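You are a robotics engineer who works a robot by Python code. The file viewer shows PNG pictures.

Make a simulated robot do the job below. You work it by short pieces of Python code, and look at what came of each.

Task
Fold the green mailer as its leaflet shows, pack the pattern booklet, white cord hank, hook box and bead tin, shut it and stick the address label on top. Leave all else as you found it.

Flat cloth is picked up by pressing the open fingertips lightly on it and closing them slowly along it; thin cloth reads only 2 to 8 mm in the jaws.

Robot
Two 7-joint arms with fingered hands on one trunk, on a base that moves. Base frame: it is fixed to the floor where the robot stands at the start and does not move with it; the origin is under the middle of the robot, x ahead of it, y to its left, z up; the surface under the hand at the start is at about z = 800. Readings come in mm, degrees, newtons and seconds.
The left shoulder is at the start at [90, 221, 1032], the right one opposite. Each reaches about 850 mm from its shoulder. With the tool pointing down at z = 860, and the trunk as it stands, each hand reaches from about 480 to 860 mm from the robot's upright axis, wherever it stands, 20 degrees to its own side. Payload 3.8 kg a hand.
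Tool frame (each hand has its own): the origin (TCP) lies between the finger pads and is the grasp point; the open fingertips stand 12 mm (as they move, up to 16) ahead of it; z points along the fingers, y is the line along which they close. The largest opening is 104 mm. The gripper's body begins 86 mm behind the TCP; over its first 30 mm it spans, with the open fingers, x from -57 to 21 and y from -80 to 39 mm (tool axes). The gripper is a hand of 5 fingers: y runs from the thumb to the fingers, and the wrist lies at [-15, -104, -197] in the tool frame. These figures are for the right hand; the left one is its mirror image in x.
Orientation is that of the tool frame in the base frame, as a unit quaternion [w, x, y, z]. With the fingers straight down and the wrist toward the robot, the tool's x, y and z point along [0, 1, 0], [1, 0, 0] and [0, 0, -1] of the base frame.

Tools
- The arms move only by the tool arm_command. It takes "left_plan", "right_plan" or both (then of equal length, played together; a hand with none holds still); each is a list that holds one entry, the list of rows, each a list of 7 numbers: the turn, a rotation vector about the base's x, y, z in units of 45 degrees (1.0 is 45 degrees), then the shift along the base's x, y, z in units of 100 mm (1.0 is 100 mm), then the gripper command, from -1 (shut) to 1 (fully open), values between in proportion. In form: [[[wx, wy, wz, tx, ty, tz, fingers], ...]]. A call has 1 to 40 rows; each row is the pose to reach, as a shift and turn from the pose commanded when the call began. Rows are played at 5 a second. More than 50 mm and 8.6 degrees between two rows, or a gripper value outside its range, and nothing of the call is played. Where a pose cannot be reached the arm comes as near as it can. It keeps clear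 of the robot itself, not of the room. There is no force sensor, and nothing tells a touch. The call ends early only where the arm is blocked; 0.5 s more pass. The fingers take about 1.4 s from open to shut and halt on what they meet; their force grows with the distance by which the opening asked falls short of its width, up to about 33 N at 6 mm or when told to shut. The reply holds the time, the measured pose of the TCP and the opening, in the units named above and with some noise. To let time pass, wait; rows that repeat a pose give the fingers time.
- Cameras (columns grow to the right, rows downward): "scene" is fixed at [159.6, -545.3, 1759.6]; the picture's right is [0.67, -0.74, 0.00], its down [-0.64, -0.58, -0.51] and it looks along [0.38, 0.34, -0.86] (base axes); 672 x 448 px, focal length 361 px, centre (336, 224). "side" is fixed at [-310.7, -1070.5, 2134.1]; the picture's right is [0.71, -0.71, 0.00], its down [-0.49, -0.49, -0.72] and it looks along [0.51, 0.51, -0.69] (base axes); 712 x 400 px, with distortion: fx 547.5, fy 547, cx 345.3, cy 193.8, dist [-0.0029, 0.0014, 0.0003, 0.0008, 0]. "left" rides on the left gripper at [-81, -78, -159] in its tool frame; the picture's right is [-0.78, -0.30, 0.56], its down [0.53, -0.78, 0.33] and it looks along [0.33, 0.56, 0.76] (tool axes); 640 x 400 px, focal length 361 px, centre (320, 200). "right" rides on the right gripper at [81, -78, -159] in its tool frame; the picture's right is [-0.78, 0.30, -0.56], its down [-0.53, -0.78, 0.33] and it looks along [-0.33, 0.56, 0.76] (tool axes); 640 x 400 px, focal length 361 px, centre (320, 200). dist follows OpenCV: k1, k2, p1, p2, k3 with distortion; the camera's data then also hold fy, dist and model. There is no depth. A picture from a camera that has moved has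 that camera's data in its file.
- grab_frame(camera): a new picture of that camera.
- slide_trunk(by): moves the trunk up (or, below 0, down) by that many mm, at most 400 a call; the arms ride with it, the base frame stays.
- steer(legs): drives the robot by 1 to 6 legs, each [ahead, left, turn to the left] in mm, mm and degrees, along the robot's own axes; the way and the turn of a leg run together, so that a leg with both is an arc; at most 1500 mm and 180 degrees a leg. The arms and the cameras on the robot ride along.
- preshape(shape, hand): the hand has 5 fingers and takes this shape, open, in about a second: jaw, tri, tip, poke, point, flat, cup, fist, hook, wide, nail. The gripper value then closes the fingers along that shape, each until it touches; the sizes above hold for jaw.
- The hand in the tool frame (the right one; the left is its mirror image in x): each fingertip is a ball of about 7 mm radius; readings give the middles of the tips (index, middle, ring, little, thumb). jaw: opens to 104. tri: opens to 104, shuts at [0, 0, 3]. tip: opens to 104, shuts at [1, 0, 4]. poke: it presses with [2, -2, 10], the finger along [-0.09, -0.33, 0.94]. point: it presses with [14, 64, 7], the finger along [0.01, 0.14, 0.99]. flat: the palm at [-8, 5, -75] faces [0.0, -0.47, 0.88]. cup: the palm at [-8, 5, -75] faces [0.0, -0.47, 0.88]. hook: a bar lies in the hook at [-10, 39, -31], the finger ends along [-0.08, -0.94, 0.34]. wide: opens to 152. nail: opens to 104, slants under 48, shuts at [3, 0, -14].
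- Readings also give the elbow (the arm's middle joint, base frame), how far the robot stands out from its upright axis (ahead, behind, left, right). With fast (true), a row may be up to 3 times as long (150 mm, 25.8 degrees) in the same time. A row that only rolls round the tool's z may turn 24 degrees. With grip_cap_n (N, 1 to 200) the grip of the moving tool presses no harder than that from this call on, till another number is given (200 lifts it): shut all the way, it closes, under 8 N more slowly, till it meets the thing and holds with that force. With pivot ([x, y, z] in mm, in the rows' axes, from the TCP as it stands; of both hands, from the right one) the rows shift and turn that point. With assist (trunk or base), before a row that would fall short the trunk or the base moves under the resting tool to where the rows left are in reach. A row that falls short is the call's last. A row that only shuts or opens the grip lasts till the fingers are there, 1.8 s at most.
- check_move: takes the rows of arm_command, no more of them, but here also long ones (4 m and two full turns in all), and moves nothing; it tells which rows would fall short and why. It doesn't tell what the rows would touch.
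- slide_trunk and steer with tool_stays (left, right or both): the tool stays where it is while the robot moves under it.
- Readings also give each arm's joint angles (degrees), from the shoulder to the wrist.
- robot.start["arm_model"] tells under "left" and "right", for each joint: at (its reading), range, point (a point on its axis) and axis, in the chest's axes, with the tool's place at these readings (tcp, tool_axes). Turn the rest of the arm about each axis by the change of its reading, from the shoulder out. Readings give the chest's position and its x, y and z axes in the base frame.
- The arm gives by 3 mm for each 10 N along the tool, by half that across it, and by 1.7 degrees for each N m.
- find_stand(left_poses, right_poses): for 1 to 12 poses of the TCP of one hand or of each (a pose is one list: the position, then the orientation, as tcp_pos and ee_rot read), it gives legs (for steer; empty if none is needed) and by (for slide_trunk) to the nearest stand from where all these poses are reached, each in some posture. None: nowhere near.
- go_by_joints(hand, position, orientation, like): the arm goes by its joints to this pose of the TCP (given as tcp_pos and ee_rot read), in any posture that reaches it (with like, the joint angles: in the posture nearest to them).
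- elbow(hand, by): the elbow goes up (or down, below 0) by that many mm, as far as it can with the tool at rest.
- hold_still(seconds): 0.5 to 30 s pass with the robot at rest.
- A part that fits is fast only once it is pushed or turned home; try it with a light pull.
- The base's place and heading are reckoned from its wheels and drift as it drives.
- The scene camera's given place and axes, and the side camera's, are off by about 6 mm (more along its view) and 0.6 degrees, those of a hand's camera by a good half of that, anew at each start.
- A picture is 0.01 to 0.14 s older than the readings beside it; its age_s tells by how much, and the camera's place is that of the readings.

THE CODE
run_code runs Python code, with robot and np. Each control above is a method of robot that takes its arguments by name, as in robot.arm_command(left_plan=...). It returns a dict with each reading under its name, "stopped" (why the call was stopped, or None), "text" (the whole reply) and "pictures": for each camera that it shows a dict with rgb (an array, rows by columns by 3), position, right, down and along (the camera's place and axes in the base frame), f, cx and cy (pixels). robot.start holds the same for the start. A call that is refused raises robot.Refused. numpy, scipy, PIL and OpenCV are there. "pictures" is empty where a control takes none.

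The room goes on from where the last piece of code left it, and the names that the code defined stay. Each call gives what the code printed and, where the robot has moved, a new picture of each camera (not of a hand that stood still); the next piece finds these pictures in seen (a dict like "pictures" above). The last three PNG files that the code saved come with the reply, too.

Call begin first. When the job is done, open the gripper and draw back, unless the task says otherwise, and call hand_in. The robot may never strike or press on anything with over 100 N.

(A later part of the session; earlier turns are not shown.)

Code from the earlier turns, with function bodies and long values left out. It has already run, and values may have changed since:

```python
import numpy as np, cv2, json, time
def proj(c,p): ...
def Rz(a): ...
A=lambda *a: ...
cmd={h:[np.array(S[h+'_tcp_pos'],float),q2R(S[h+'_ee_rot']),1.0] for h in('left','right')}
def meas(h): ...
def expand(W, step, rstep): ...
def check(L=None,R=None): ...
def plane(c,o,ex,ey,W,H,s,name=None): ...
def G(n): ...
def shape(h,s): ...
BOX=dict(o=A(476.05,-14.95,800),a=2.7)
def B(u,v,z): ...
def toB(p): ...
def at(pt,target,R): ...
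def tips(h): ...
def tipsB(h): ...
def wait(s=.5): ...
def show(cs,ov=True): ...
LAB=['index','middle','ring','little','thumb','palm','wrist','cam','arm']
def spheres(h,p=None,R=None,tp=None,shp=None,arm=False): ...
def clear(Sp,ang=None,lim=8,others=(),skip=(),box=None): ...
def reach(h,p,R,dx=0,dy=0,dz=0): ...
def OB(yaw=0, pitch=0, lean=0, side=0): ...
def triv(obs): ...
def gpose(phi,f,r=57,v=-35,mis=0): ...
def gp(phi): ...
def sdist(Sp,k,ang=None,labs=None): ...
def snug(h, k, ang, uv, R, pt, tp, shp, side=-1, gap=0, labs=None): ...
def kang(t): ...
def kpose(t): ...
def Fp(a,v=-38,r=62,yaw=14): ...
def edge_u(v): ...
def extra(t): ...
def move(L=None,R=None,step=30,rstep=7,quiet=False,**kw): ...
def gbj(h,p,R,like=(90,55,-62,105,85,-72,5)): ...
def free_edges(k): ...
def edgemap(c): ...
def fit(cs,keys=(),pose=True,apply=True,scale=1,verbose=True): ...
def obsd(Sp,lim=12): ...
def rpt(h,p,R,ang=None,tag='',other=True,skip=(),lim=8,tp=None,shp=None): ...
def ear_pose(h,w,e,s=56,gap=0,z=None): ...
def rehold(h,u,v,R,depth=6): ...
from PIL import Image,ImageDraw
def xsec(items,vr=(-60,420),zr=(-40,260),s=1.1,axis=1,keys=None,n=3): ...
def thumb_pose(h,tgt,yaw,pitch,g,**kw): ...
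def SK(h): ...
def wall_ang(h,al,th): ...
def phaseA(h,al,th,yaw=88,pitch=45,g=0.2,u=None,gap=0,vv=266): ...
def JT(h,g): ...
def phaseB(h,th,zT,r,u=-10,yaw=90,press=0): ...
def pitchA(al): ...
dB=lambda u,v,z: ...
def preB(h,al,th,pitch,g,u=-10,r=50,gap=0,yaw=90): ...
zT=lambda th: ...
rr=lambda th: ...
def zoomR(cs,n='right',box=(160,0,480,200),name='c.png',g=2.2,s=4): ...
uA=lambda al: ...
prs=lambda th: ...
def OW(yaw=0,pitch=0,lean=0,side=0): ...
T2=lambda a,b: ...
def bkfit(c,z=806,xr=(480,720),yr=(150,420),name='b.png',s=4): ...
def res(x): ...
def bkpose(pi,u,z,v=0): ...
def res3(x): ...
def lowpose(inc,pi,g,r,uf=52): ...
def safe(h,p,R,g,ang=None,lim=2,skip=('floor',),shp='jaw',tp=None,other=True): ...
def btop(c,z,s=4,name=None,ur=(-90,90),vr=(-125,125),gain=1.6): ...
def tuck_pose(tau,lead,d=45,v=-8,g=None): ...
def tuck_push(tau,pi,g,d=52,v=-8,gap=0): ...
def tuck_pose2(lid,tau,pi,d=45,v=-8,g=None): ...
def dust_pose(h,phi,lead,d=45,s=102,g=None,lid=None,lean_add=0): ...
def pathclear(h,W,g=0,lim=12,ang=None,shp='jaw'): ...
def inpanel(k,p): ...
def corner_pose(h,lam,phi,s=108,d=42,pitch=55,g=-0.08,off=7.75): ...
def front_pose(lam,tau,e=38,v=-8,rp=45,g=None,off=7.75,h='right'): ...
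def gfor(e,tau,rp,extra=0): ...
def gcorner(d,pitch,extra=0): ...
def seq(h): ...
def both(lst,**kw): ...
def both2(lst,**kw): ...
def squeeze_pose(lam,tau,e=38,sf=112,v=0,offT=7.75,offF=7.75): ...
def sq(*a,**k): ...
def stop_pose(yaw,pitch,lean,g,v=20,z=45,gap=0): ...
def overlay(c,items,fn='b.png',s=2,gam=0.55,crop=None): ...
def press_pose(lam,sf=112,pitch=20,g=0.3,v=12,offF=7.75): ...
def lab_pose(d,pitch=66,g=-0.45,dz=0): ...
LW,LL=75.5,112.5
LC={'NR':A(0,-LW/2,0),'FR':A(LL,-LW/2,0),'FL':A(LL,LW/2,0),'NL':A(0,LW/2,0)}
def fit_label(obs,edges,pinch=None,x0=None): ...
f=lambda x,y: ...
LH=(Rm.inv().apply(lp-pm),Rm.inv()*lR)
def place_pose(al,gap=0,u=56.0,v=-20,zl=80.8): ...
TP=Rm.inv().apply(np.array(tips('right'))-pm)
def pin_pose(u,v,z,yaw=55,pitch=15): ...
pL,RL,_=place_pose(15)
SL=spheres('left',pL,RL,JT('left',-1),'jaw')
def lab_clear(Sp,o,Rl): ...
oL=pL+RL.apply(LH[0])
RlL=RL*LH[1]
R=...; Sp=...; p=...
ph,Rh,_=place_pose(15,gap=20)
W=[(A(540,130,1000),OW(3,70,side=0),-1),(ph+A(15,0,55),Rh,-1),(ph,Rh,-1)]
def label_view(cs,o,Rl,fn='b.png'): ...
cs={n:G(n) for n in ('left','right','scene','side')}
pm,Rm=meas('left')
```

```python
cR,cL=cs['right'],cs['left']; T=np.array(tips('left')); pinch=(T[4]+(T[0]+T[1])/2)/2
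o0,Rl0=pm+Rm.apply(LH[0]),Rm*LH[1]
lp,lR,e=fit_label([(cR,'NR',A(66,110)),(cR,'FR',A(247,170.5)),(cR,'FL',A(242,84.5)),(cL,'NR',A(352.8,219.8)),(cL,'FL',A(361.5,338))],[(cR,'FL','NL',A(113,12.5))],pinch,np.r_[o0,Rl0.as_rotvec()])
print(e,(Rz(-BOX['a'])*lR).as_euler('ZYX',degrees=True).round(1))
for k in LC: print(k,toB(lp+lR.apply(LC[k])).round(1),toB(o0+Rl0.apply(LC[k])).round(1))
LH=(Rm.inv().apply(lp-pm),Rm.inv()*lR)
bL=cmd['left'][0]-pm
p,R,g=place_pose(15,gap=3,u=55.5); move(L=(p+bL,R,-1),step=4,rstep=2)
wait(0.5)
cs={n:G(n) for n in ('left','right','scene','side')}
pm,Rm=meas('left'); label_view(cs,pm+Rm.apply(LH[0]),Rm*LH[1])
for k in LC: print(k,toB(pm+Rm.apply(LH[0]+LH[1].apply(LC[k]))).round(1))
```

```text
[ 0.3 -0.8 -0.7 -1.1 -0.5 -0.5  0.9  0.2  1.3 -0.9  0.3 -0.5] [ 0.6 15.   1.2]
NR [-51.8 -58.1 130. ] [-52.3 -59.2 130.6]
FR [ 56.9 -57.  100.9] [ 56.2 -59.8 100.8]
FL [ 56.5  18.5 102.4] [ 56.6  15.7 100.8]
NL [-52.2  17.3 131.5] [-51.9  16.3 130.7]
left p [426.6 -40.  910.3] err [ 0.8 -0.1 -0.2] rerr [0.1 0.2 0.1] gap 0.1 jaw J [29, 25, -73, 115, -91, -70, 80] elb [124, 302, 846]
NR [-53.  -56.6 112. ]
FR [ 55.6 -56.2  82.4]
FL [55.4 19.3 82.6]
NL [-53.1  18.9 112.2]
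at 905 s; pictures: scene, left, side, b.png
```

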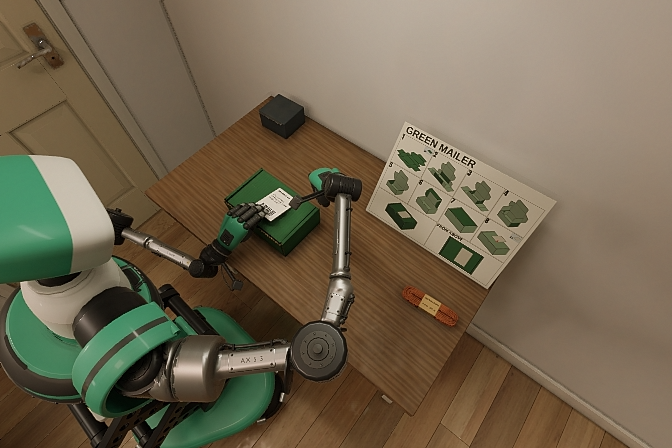

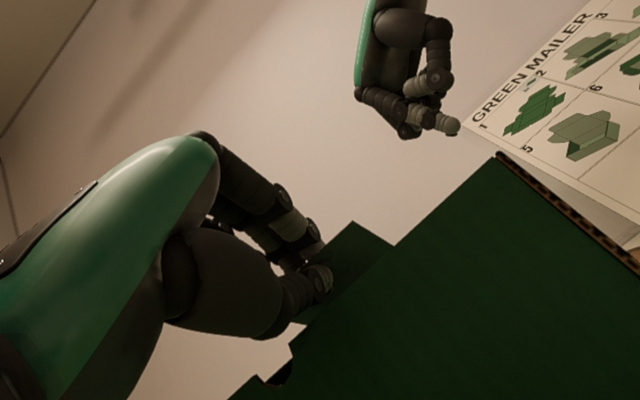

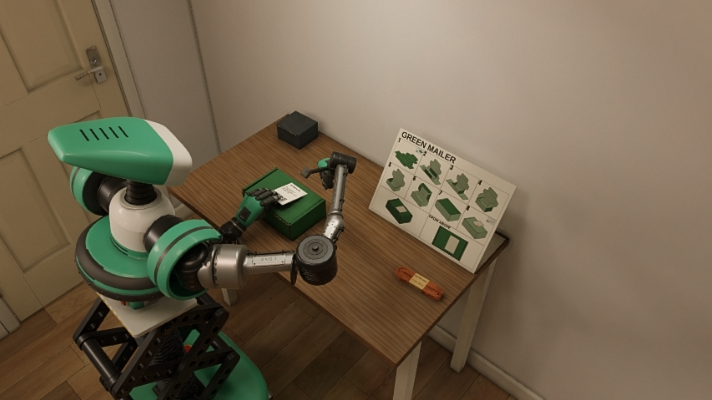

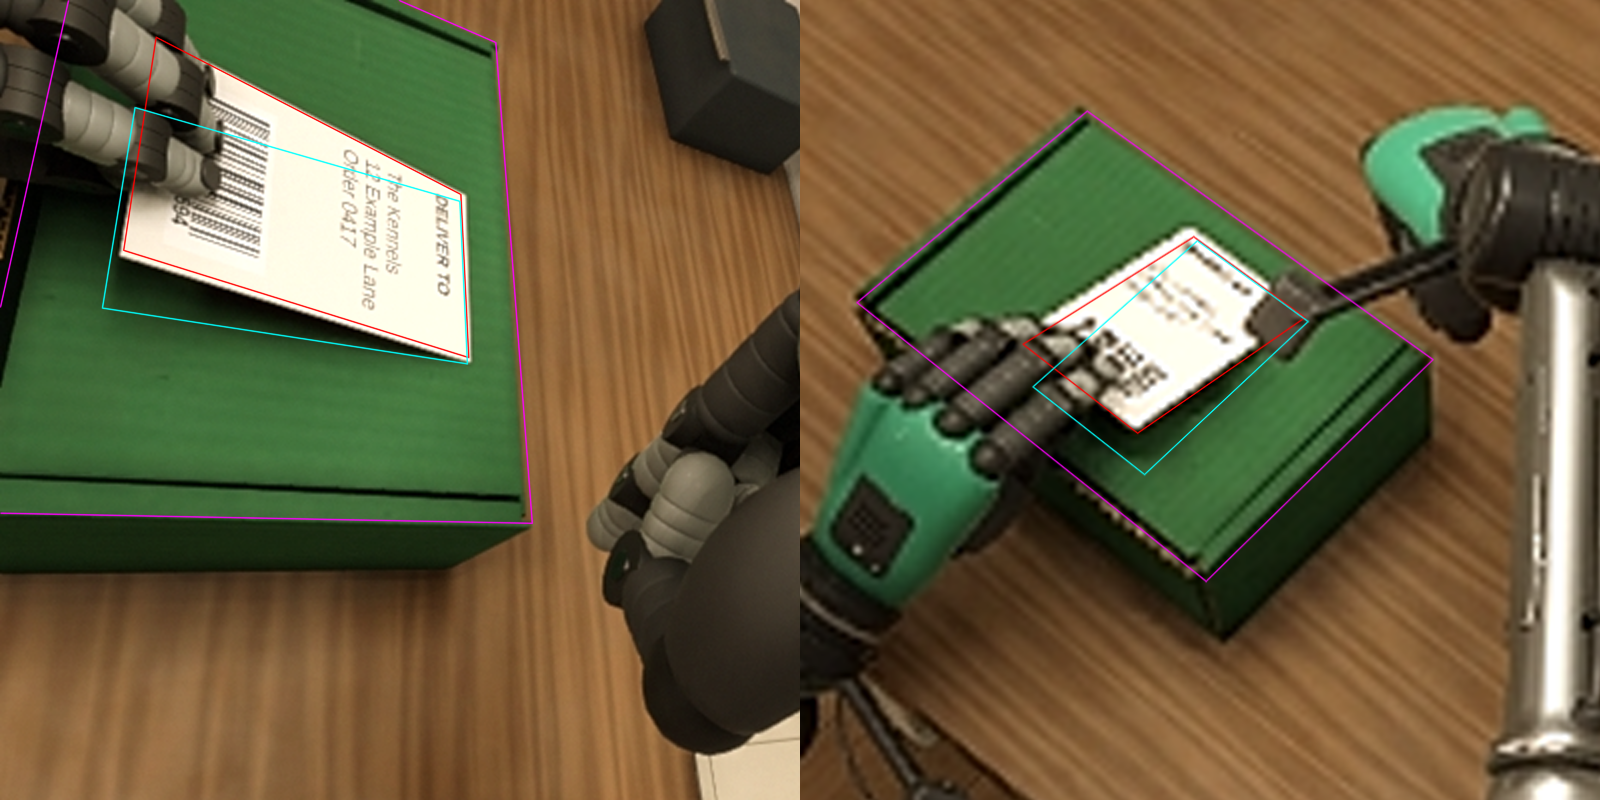

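```python
move(L=(cmd['left'][0]+A(0,0,-2),None,-1),quiet=True)
p,R,_=pin_pose(46,-20,112,62,3)
move(R=[(p+A(0,-30,25),R,None),(p,R,None)],step=15)
bR=B(46,-20,112)-np.array(tips('right')[0]); print(bR.round(1))
for z in (97,93,91,89.5,88):
    p,R,_=pin_pose(46,-20,z,62,3); move(R=(p+bR,R,None),step=4,quiet=True)
    print(z,tipsB('right')[0].round(1),(meas('right')[0]-cmd['right'][0]).round(1))
cs={n:G(n) for n in ('left','right','scene','side')}
pm,Rm=meas('left'); label_view(cs,pm+Rm.apply(LH[0]),Rm*LH[1])
```

```text
right p [518.6 -41.8 916.9] err [1.6 0.5 0.7] rerr [ 0.  -0.2 -0.1] gap 0.3 poke J [104, 38, -94, 94, 100, -49, -13] elb [264, -398, 1118]
[ 1.   3.4 -2.2]
97 [ 44.7 -19.2  94.7] [ 0.2  1.2 -1.6]
93 [ 45.5 -20.   92.1] [ 1.   0.4 -0.1]
91 [ 45.7 -19.7  92. ] [1.2 0.7 1.7]
89.5 [ 45.1 -20.5  91.8] [1.3 0.8 3.1]
88 [ 45.4 -20.   91.5] [1.6 1.3 4.3]
at 911 s; pictures: scene, right, side, b.png
```

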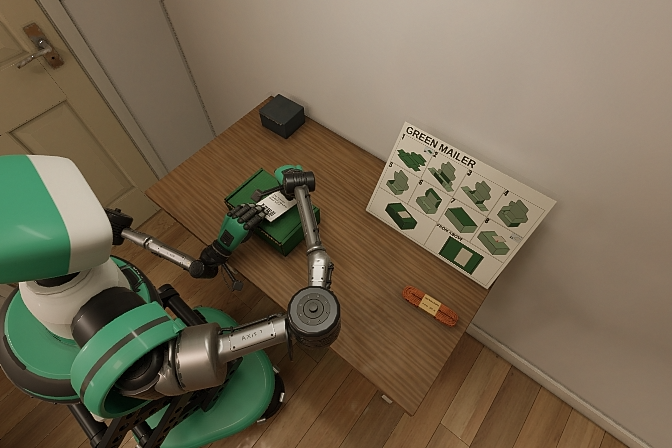

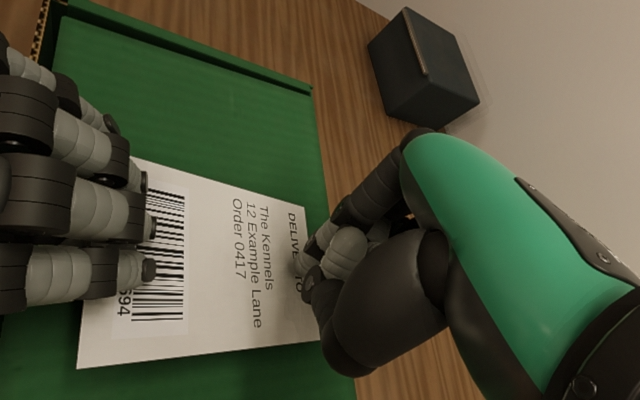

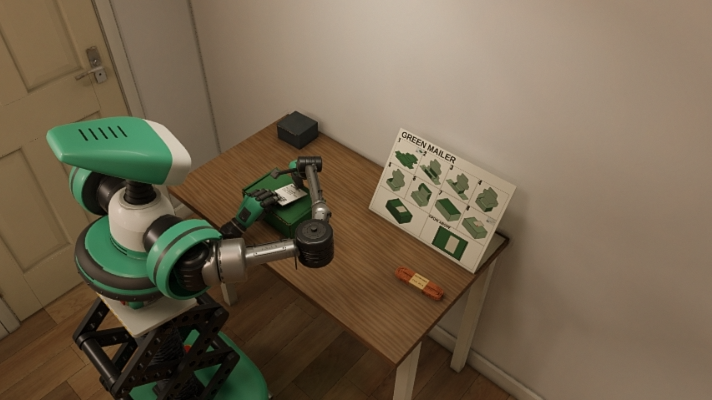

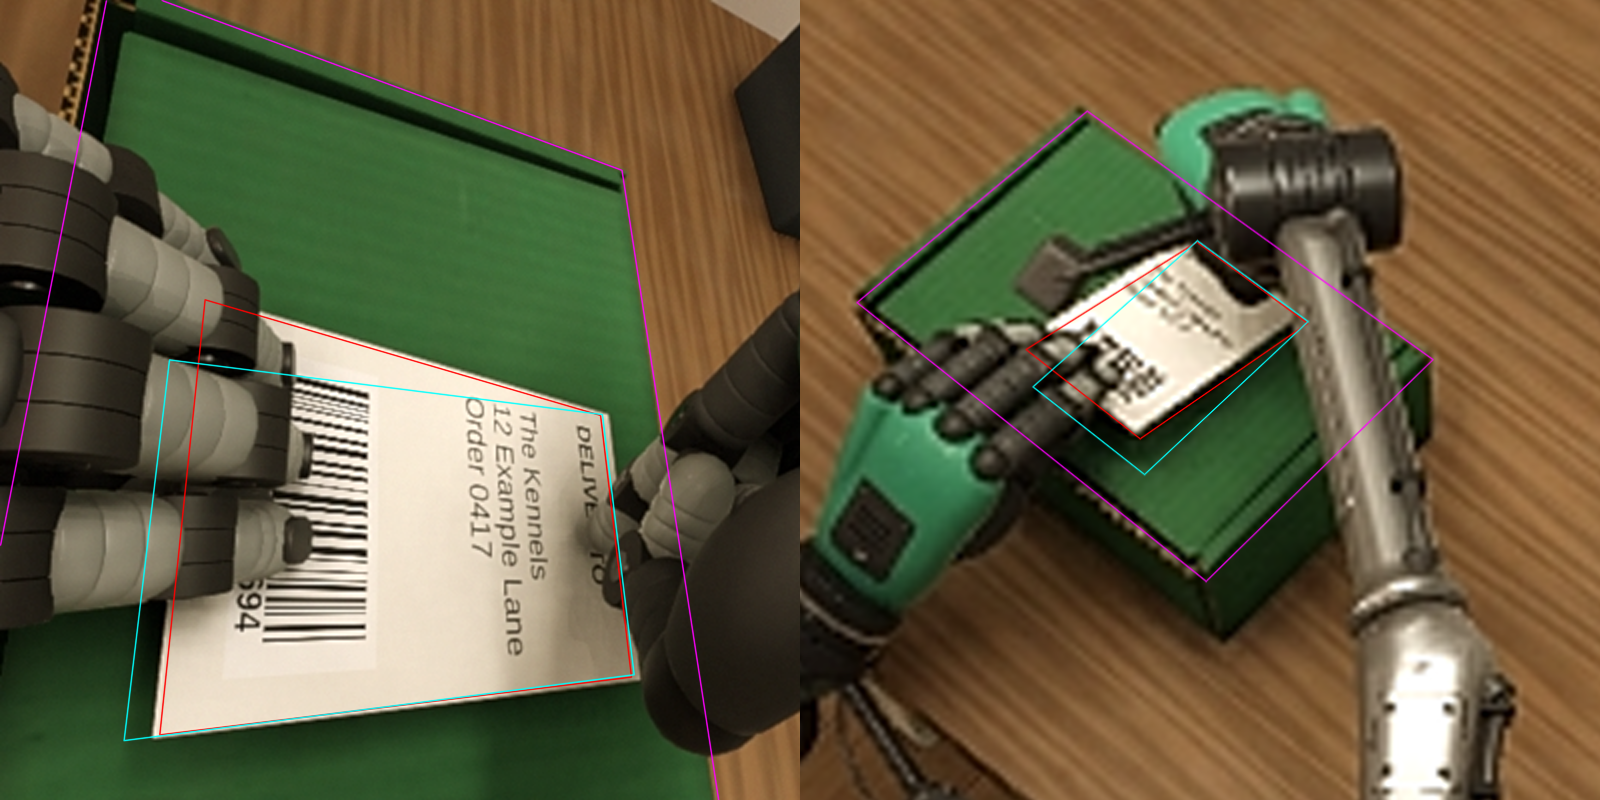

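```python
move(R=(cmd['right'][0]+A(0,0,0.7),None,None),quiet=True)
pl,Rl,_=cmd['left']
move(L=[(pl+A(0,0,2),Rl,-0.72),(pl+A(0,0,2),Rl,-0.72)],quiet=True)
print(tipsB('left').round(1))
move(L=[(pl+dB(-12,0,1),Rl,-0.72),(pl+dB(-26,0,2),Rl,-0.72)],step=3)
print(tipsB('left').round(1)); print(tipsB('right')[0].round(1),(meas('right')[0]-cmd['right'][0]).round(1))
cs={n:G(n) for n in ('left','right','scene','side')}
label_view(cs,B(-56.5,-20,80),Rz(BOX['a']))
```

```text
[[-41.1 -29.3 123. ]
 [-41.3 -13.8 126.4]
 [-44.9   1.6 130.8]
 [-56.3  16.1 137.3]
 [-47.5 -18.   96.6]]
left p [401.2 -41.4 909.9] err [ 1.4 -0.8 -0.6] rerr [0.3 0.2 0. ] gap 15.2 jaw J [27, 26, -76, 117, -93, -73, 78] elb [112, 307, 846]
[[-66.  -30.9 121.9]
 [-64.6 -14.4 125.2]
 [-67.2   1.8 129.7]
 [-79.4  15.  137.8]
 [-70.8 -17.9  94.2]]
[ 46.5 -20.3  89. ] [2.2 1.3 1. ]
at 916 s; pictures: scene, left, side, b.png
```

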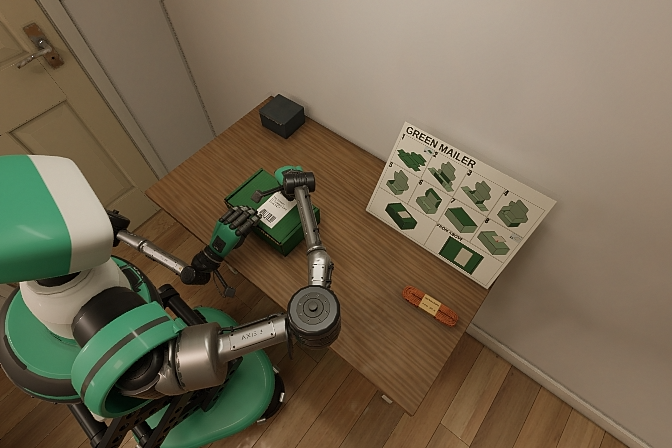

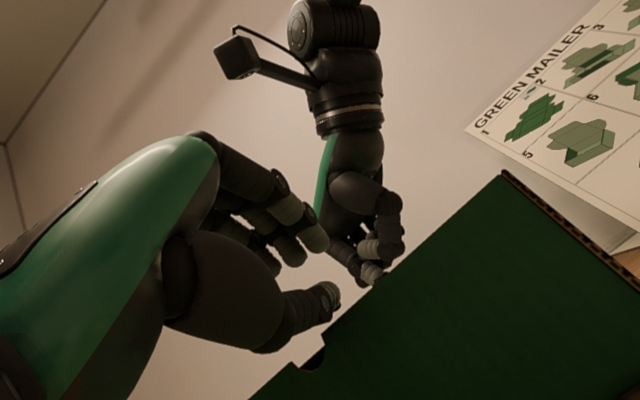

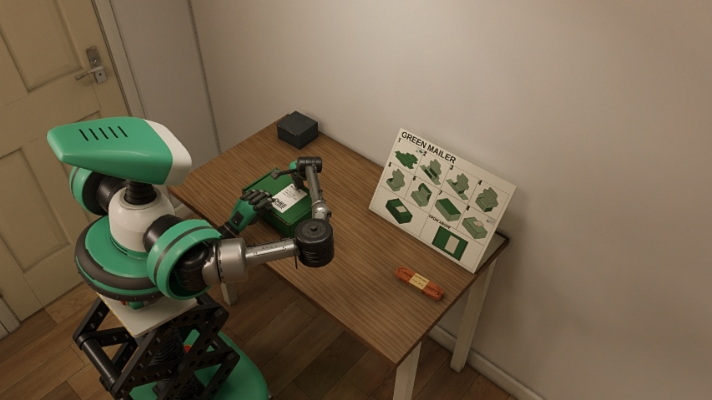

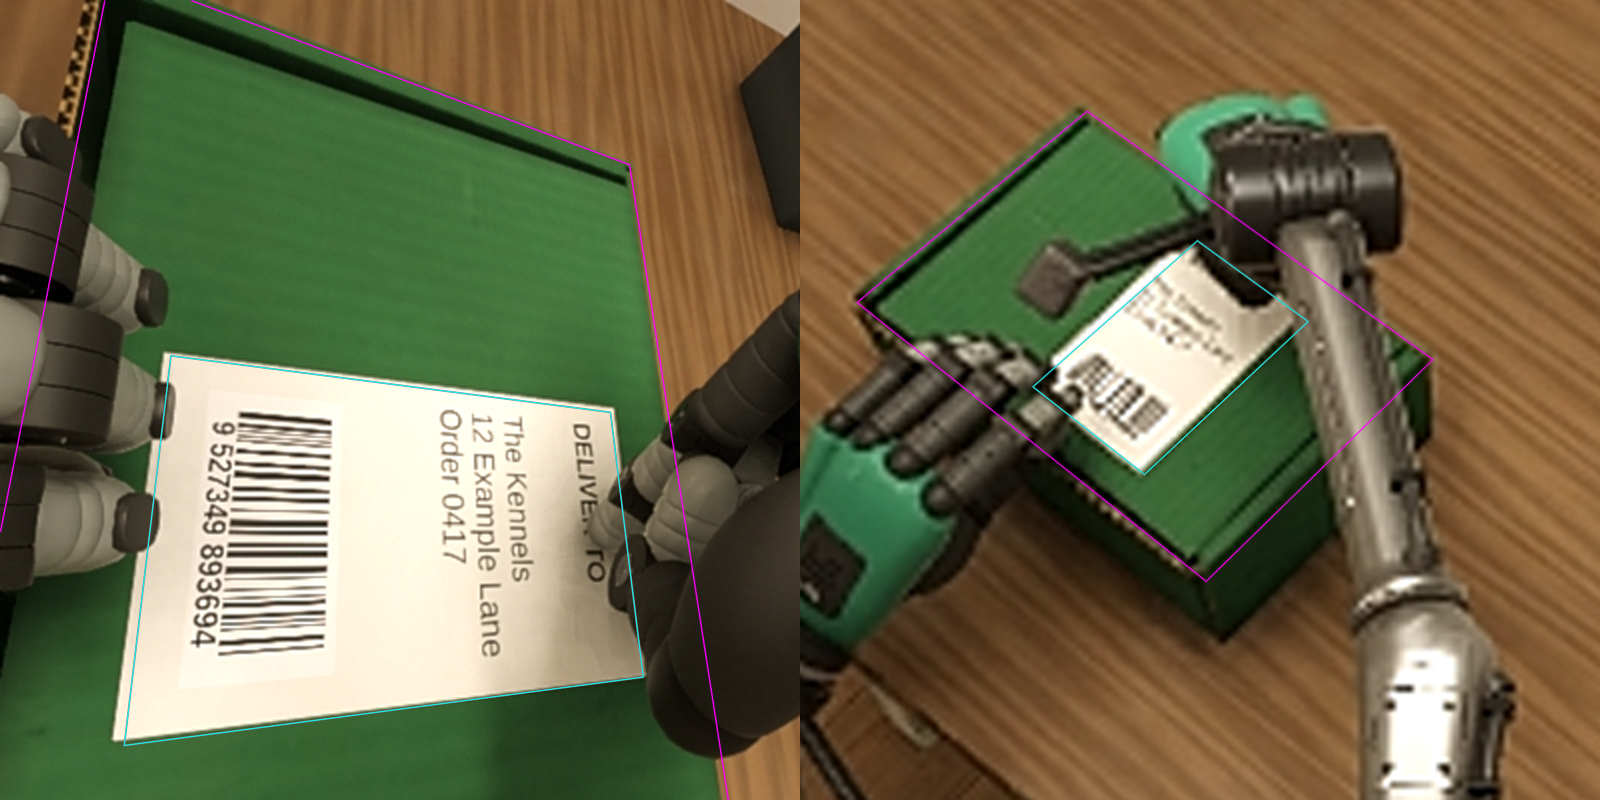

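```python
WL=[(pl+dB(-34,0,25),Rl,-0.5),(pl+dB(-25,50,80),Rl,-0.3),(B(0,230,200),OB(-20,50),0.3)]
pathclear('left',WL,lim=8); r=check(L=WL)
move(L=WL,step=22)
def press_at(u,v,lag=2.6,z0=92,zmin=79,hold=1.0,lift=True):
    p,R,_=pin_pose(u,v,z0+8,62,3); move(R=(p+bR,R,None),step=15,quiet=True)
    p,R,_=pin_pose(u,v,z0,62,3); move(R=(p+bR,R,None),step=4,quiet=True); wait(0.5)
    e0=(meas('right')[0]-cmd['right'][0])[2]; z=z0; log=[]
    while z>zmin:
        z-=1.5; p,R,_=pin_pose(u,v,z,62,3); move(R=(p+bR,R,None),quiet=True)
        e=(meas('right')[0]-cmd['right'][0])[2]-e0; log.append((z,round(float(tipsB('right')[0][2]),1),round(float(e),1)))
        if e>=lag: break
    wait(hold); print((u,v),'e0',round(e0,1),log,tipsB('right')[0].round(1))
    if lift: p,R,_=pin_pose(u,v,z0+8,62,3); move(R=(p+bR,R,None),step=5,quiet=True)
move(R=(cmd['right'][0]+A(0,0,-2),None,None),quiet=True); wait(1); print((meas('right')[0]-cmd['right'][0]).round(1))
move(R=(cmd['right'][0]+A(0,0,14),None,None),step=4,quiet=True)
press_at(0,-20)
cs={n:G(n) for n in ('left','right','scene','side')}
label_view(cs,B(-56.5,-20,80),Rz(BOX['a']))
```

```text
left hand would fall short: row 3 (row 3: joint 4 at its end (1 is at the shoulder); short by 161.0 mm and 26.0 degrees; another posture of the arm reaches the last pose; with assist the robot looks for a place from which the rows are in reach)
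left fingertips at the last pose, as now bent (base frame): [[475.0, 202.0, 1009.0], [482.0, 218.0, 1010.0], [485.0, 234.0, 1012.0], [481.0, 251.0, 1022.0], [459.0, 214.0, 987.0]]
!! None left hand out of reach, approached as far as the arm can: row 9 (row 9: joint 4 at its end (1 is at the shoulder); short by 11.0 mm and 2.0 degrees)
left p [417.5  57.5 992.3] err [ -48.2 -154.8   -7.7] rerr [  5.3 -23.5  11.2] gap 42.8 jaw J [27, 50, -59, 144, -66, -65, 74] elb [102, 409, 907]
Traceback (most recent call last):
  File "code207", line 3, in <module>
    move(L=WL,step=22)
    ~~~~^^^^^^^^^^^^^^
  File "code59", line 23, in move
    raise RuntimeError('move ended early')
RuntimeError: move ended early
at 919 s; pictures: scene, left, side
```

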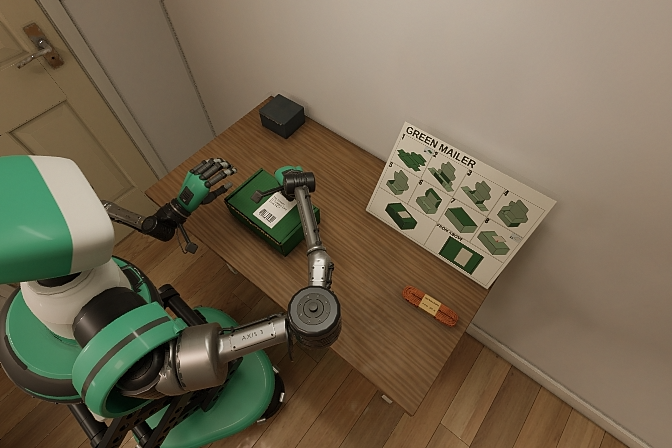

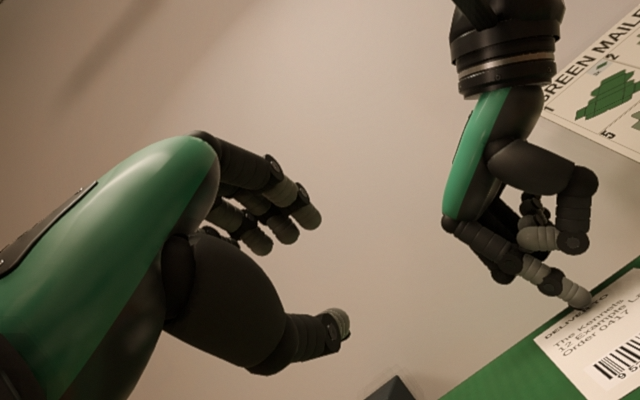

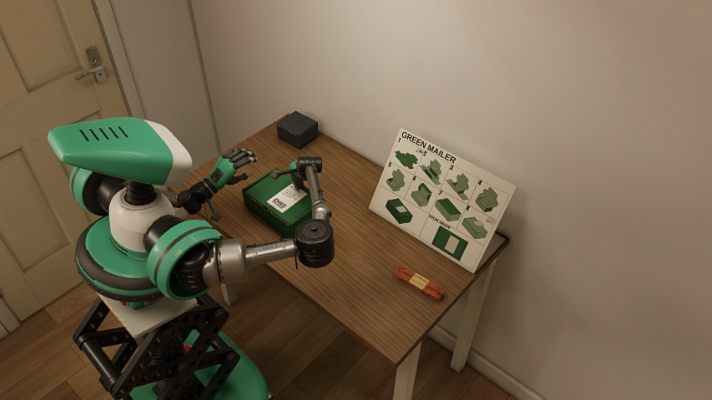

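```python
Rl2=cmd['left'][1]
WL=[(A(500,130,1020),Rl2,0.3),(A(540,250,1010),OW(-30,35),0.3)]
pathclear('left',WL,lim=15); r=check(L=WL)
assert 'every row' in r['text']
move(L=WL,step=22)
def press_at(u,v,lag=2.6,z0=92,zmin=79,hold=1.0,lift=True):
    p,R,_=pin_pose(u,v,z0+8,62,3); move(R=(p+bR,R,None),step=15,quiet=True)
    p,R,_=pin_pose(u,v,z0,62,3); move(R=(p+bR,R,None),step=4,quiet=True); wait(0.5)
    e0=(meas('right')[0]-cmd['right'][0])[2]; z=z0; log=[]
    while z>zmin:
        z-=1.5; p,R,_=pin_pose(u,v,z,62,3); move(R=(p+bR,R,None),quiet=True)
        e=(meas('right')[0]-cmd['right'][0])[2]-e0; log.append((z,round(float(tipsB('right')[0][2]),1),round(float(e),1)))
        if e>=lag: break
    wait(hold); print((u,v),'e0',round(e0,1),log,tipsB('right')[0].round(1))
    if lift: p,R,_=pin_pose(u,v,z0+8,62,3); move(R=(p+bR,R,None),step=5,quiet=True)
move(R=(cmd['right'][0]+A(0,0,-2),None,None),quiet=True); wait(1); print((meas('right')[0]-cmd['right'][0]).round(1))
move(R=(cmd['right'][0]+A(0,0,14),None,None),step=4,quiet=True)
press_at(0,-20)
cs={n:G(n) for n in ('left','right','scene','side')}
label_view(cs,B(-56.5,-20,80),Rz(BOX['a']))
```

```text
every row is in reach
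left fingertips at the last pose, as now bent (base frame): [[561.0, 233.0, 1022.0], [569.0, 248.0, 1022.0], [576.0, 263.0, 1026.0], [578.0, 278.0, 1037.0], [521.0, 263.0, 989.0]]
left p [ 540.1  252.1 1008.3] err [ 0.1  2.1 -1.7] rerr [0.2 0.1 0.3] gap 69.6 jaw J [54, 86, -41, 115, 91, -22, -3] elb [75, 497, 1094]
[0.7 1.6 0.8]
(0, -20) e0 -0.2 [(90.5, 91.3, 0.6), (89.0, 88.4, -0.8), (87.5, 89.4, 1.7), (86.0, 89.0, 2.8)] [ -1.8 -21.4  88. ]
at 932 s; pictures: scene, right, left, side, b.png
```

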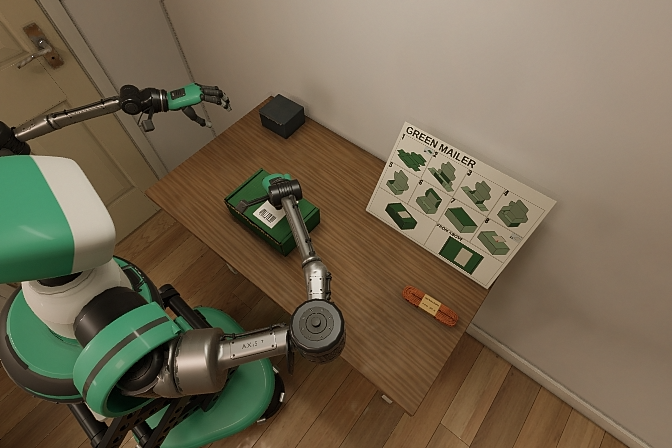

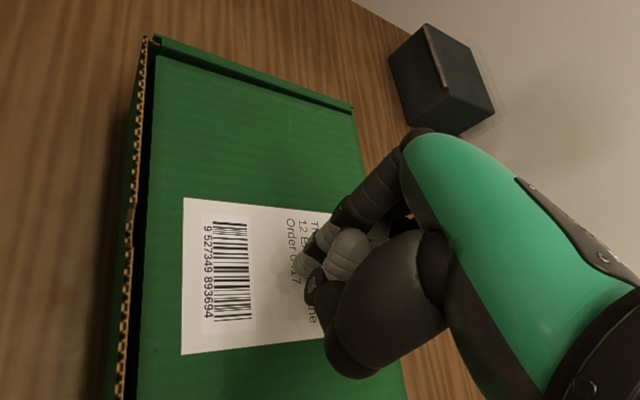

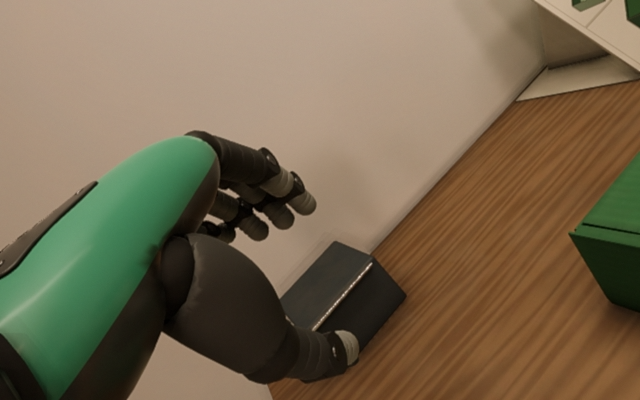

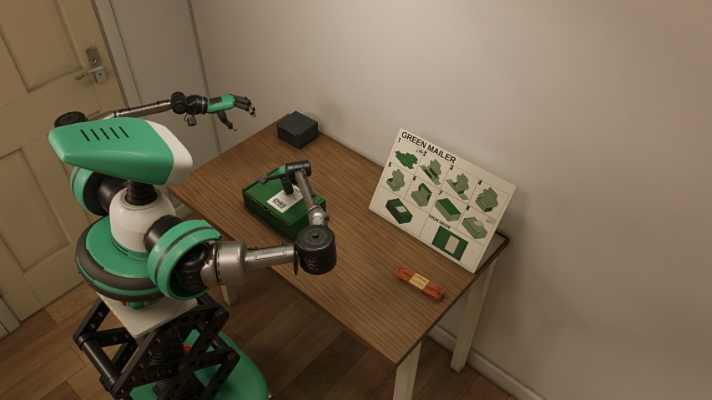

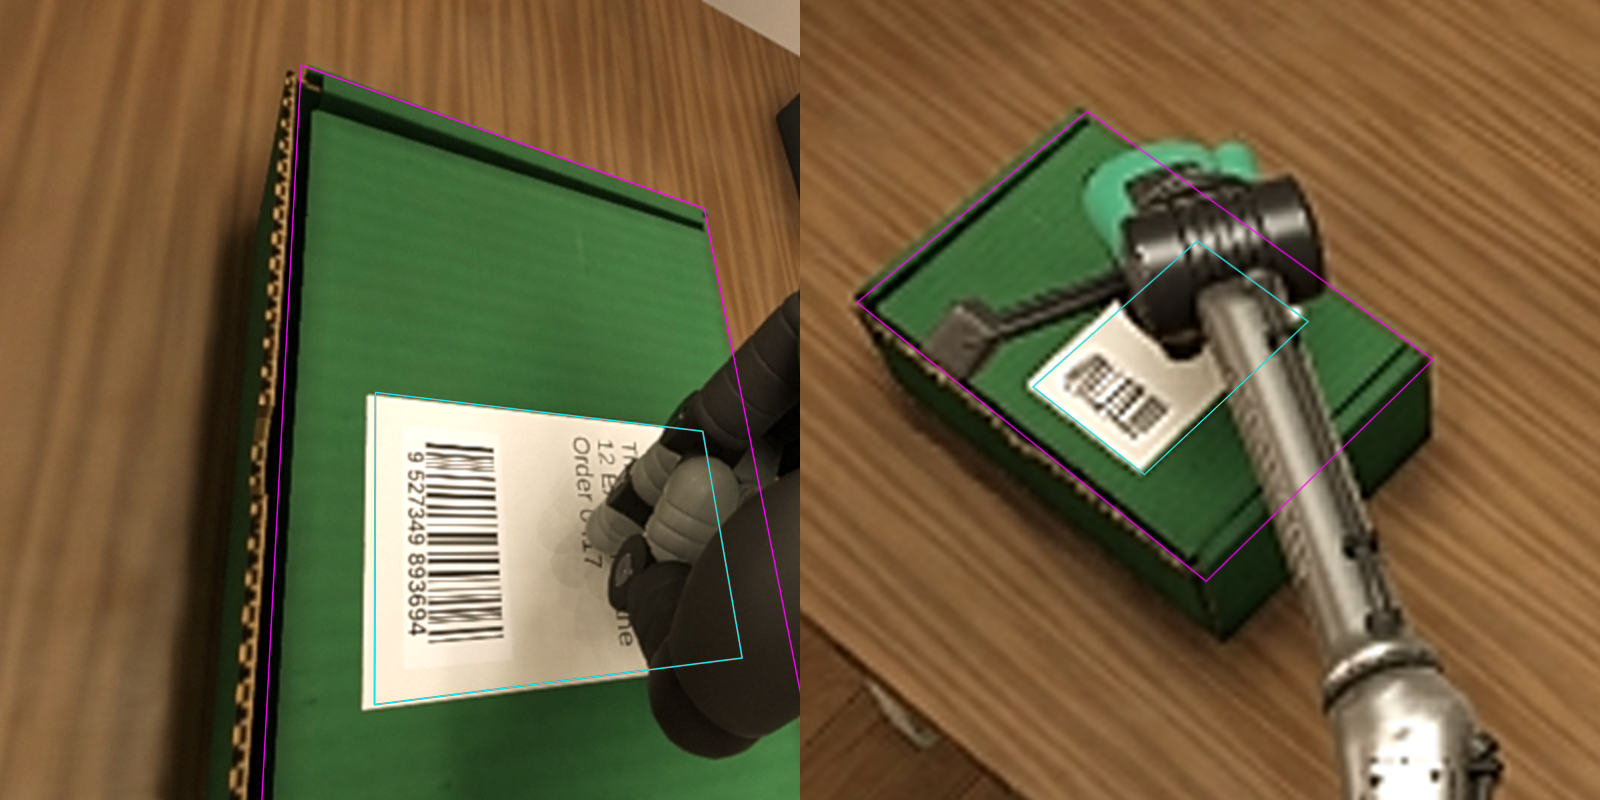

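```python
for u,v in [(-42,6),(-42,-46),(42,-46),(42,6),(0,-20)]:
    press_at(u,v,lag=3.3,z0=92 if u>-10 else 91)
move(R=(B(45,-110,150),OB(62,3),None),step=20)
cs={n:G(n) for n in ('left','right','scene','side')}
label_view(cs,B(-56.5,-20,80),Rz(BOX['a']))
```

```text
(-42, 6) e0 -0.9 [(89.5, 89.0, 1.3), (88.0, 87.3, 1.1), (86.5, 85.4, 0.7), (85.0, 85.7, 2.1), (83.5, 85.6, 3.5)] [-43.8   5.8  85.4]
(-42, -46) e0 0.8 [(89.5, 87.8, -0.9), (88.0, 85.7, -1.5), (86.5, 85.8, -0.3), (85.0, 87.0, 2.0), (83.5, 86.7, 3.2), (82.0, 85.7, 4.9)] [-42.3 -44.8  85.5]
(42, -46) e0 -0.4 [(90.5, 89.1, 0.0), (89.0, 88.8, 1.2), (87.5, 88.4, 2.8), (86.0, 89.6, 4.5)] [ 40.6 -45.1  89.8]
(42, 6) e0 0.7 [(90.5, 88.8, -1.2), (89.0, 88.7, 0.2), (87.5, 88.6, 1.6), (86.0, 88.9, 3.4)] [40.6  6.5 89. ]
(0, -20) e0 0.1 [(90.5, 89.4, 0.1), (89.0, 87.7, -0.1), (87.5, 88.1, 0.7), (86.0, 88.3, 2.4), (84.5, 87.0, 3.8)] [  0.6 -20.   87.8]
right p [ 520.5 -124.6  951.8] err [0.8 1.8 1.8] rerr [ 0.  -0.1 -0.1] gap 0.3 poke J [106, 50, -91, 95, 108, -55, -23] elb [226, -443, 1128]
at 970 s; pictures: scene, right, side, b.png
```

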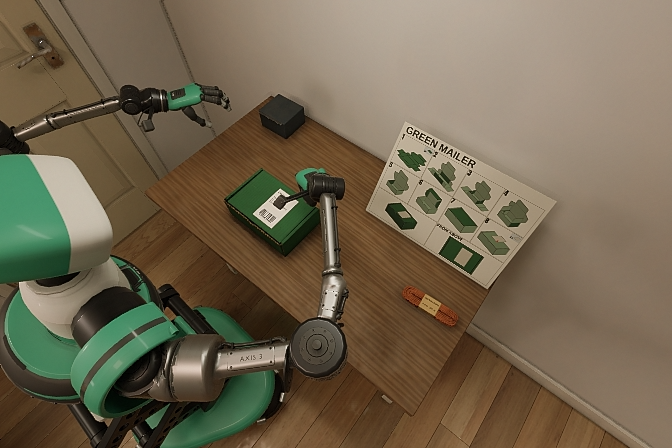

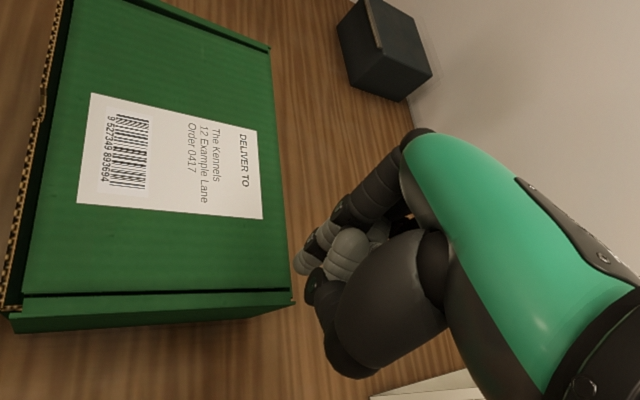

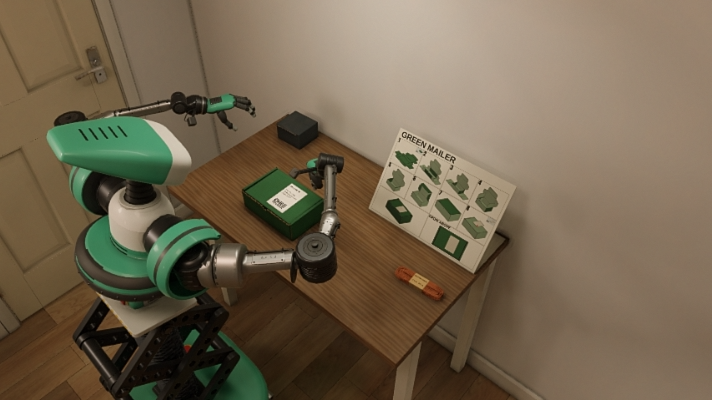

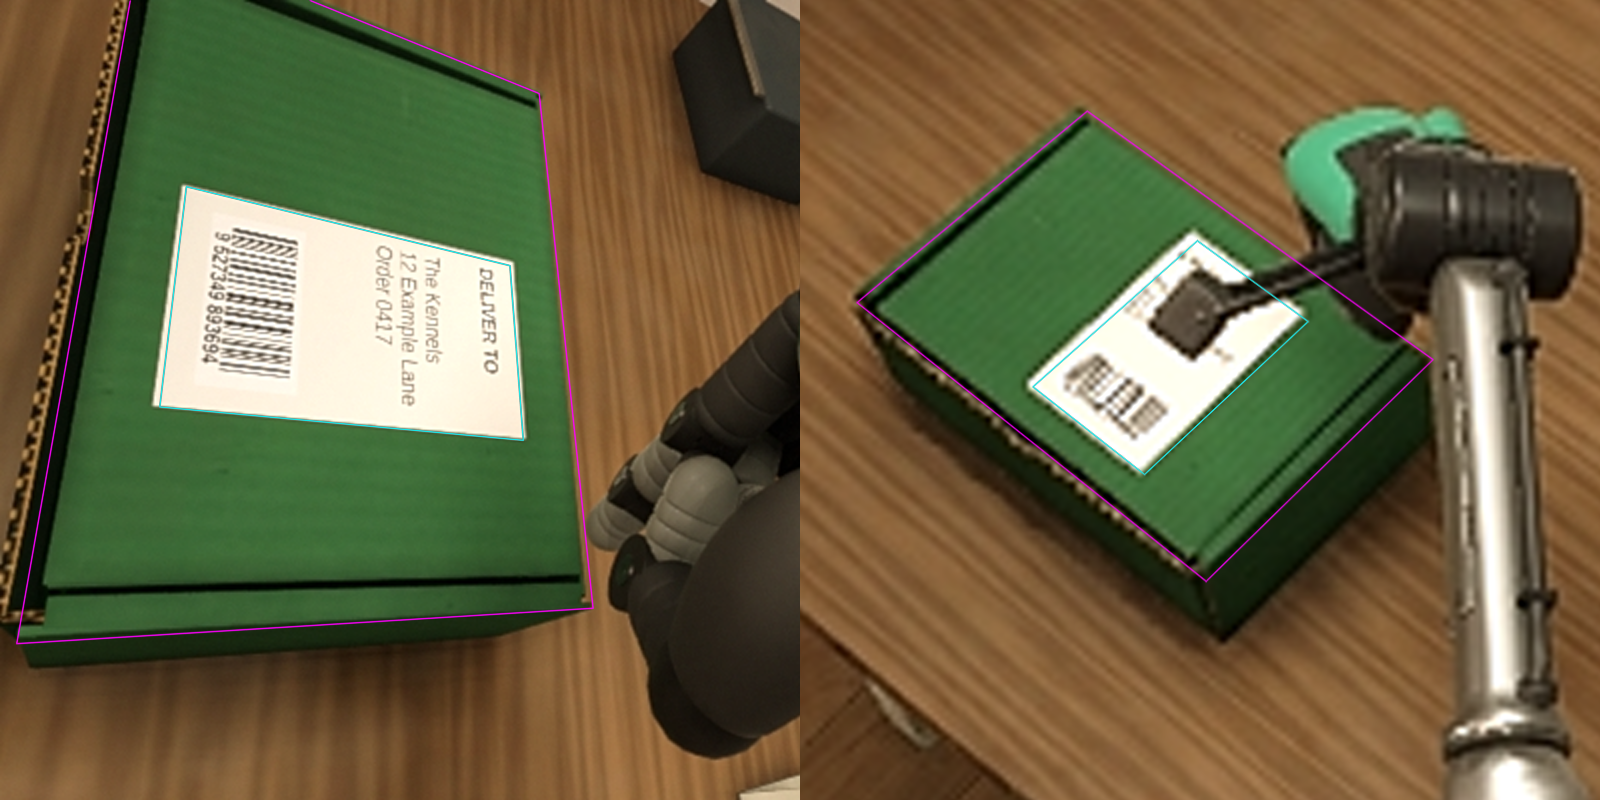

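```python
c_before=cs['right']
press_at(-30,-20,lag=1.8,z0=91,hold=0.5,lift=False)
pc=cmd['right'][0].copy()
move(R=(pc+dB(0,7,0),None,None),step=1.5); print(tipsB('right')[0].round(1))
move(R=(pc+dB(0,7,16),None,None),step=4,quiet=True)
move(R=(B(45,-110,150),OB(62,3),None),step=20)
wait(0.5)
cs={n:G(n) for n in ('left','right','scene','side')}
def topview(c): return plane(c,B(95,135,80),dB(0,-1,0),dB(-1,0,0),270,190,3.3)
a,b=topview(c_before),topview(cs['right'])
im=np.clip(np.vstack([a,b])*1.3,0,255).astype(np.uint8)
for x in (135-17.75,135+57.75,135-119.3,135+119.3): cv2.line(im,(int(x*3.3),0),(int(x*3.3),im.shape[0]),(255,0,255),1)
Image.fromarray(im).save('b.png')
```

```text
(-30, -20) e0 1.0 [(89.5, 88.3, -1.3), (88.0, 85.8, -2.3), (86.5, 86.2, -0.4), (85.0, 86.5, 1.6), (83.5, 87.9, 2.9)] [-30.9 -19.5  85.9]
right p [444.1 -34.8 888.2] err [ 2.2 -0.9  2.7] rerr [-0.  -0.5 -0. ] gap 0.3 poke J [106, 45, -100, 112, 88, -43, 3] elb [242, -426, 1122]
[-32.8 -17.5  85.5]
right p [ 520.6 -126.   949.7] err [ 0.9  0.4 -0.3] rerr [-0.1 -0.1  0.1] gap 0.3 poke J [106, 50, -91, 95, 108, -55, -24] elb [227, -442, 1126]
at 981 s; pictures: scene, side, b.png
```

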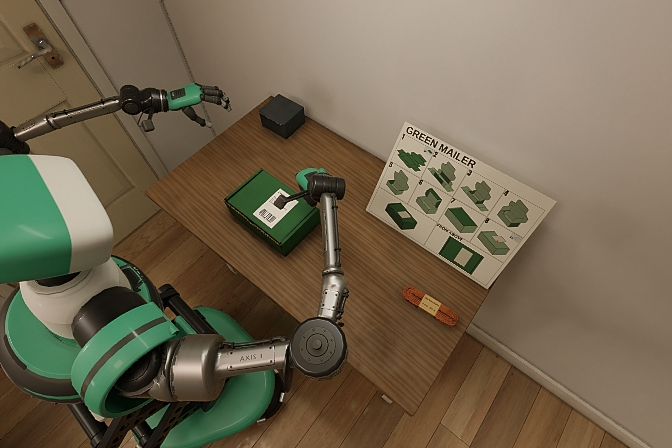

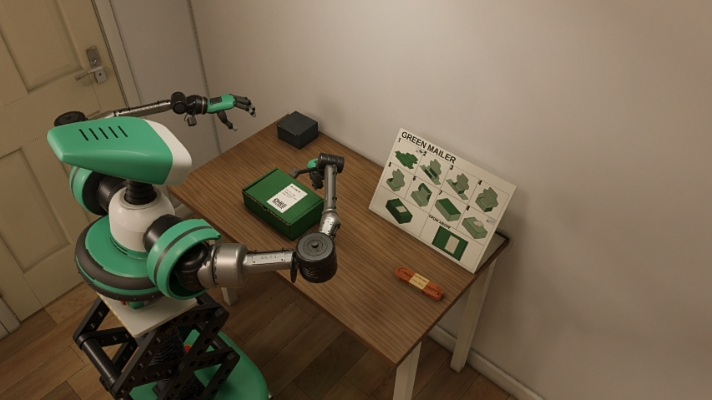

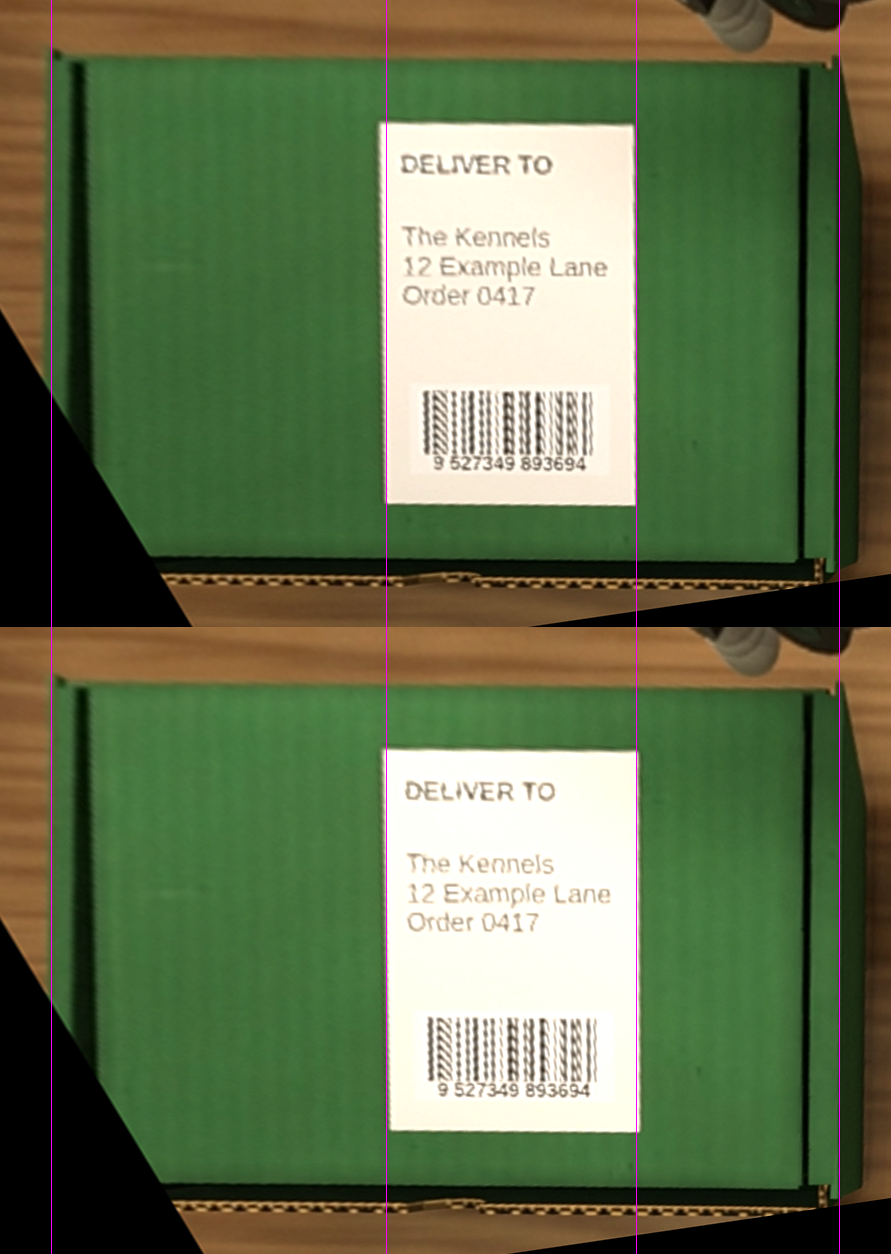

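```python
press_at(-25,-26,lag=1.5,z0=91,hold=0.5,lift=False)
pc=cmd['right'][0].copy()
for d in (6,11,16):
    move(R=(pc+dB(0,d,0),None,None),step=1.5,quiet=True); print(d,tipsB('right')[0].round(1),(meas('right')[0]-cmd['right'][0]).round(1))
move(R=(pc+dB(0,14,16),None,None),step=4,quiet=True)
move(R=(B(45,-110,150),OB(62,3),None),step=20)
wait(0.5)
cs={n:G(n) for n in ('left','right','scene','side')}
a,b=topview(c_before),topview(cs['right'])
im=np.clip(np.vstack([a,b])*1.3,0,255).astype(np.uint8)
for x in (135-17.75,135+57.75,135-119.3,135+119.3): cv2.line(im,(int(x*3.3),0),(int(x*3.3),im.shape[0]),(255,0,255),1)
Image.fromarray(im).save('b.png')
```

```text
(-25, -26) e0 0.3 [(89.5, 88.0, -1.0), (88.0, 87.9, 0.4), (86.5, 87.7, 1.7)] [-26.  -25.8  87.7]
6 [-25.9 -20.7  86.6] [0.9 1.2 1.4]
11 [-25.  -16.7  86.6] [1.8 0.2 1.4]
16 [-26.  -10.7  87.9] [0.7 0.  2.6]
right p [ 521.6 -124.   950.6] err [1.9 2.4 0.6] rerr [-0.1 -0.1 -0. ] gap 0.3 poke J [106, 50, -91, 95, 108, -55, -24] elb [227, -443, 1126]
at 994 s; pictures: scene, side, b.png
```

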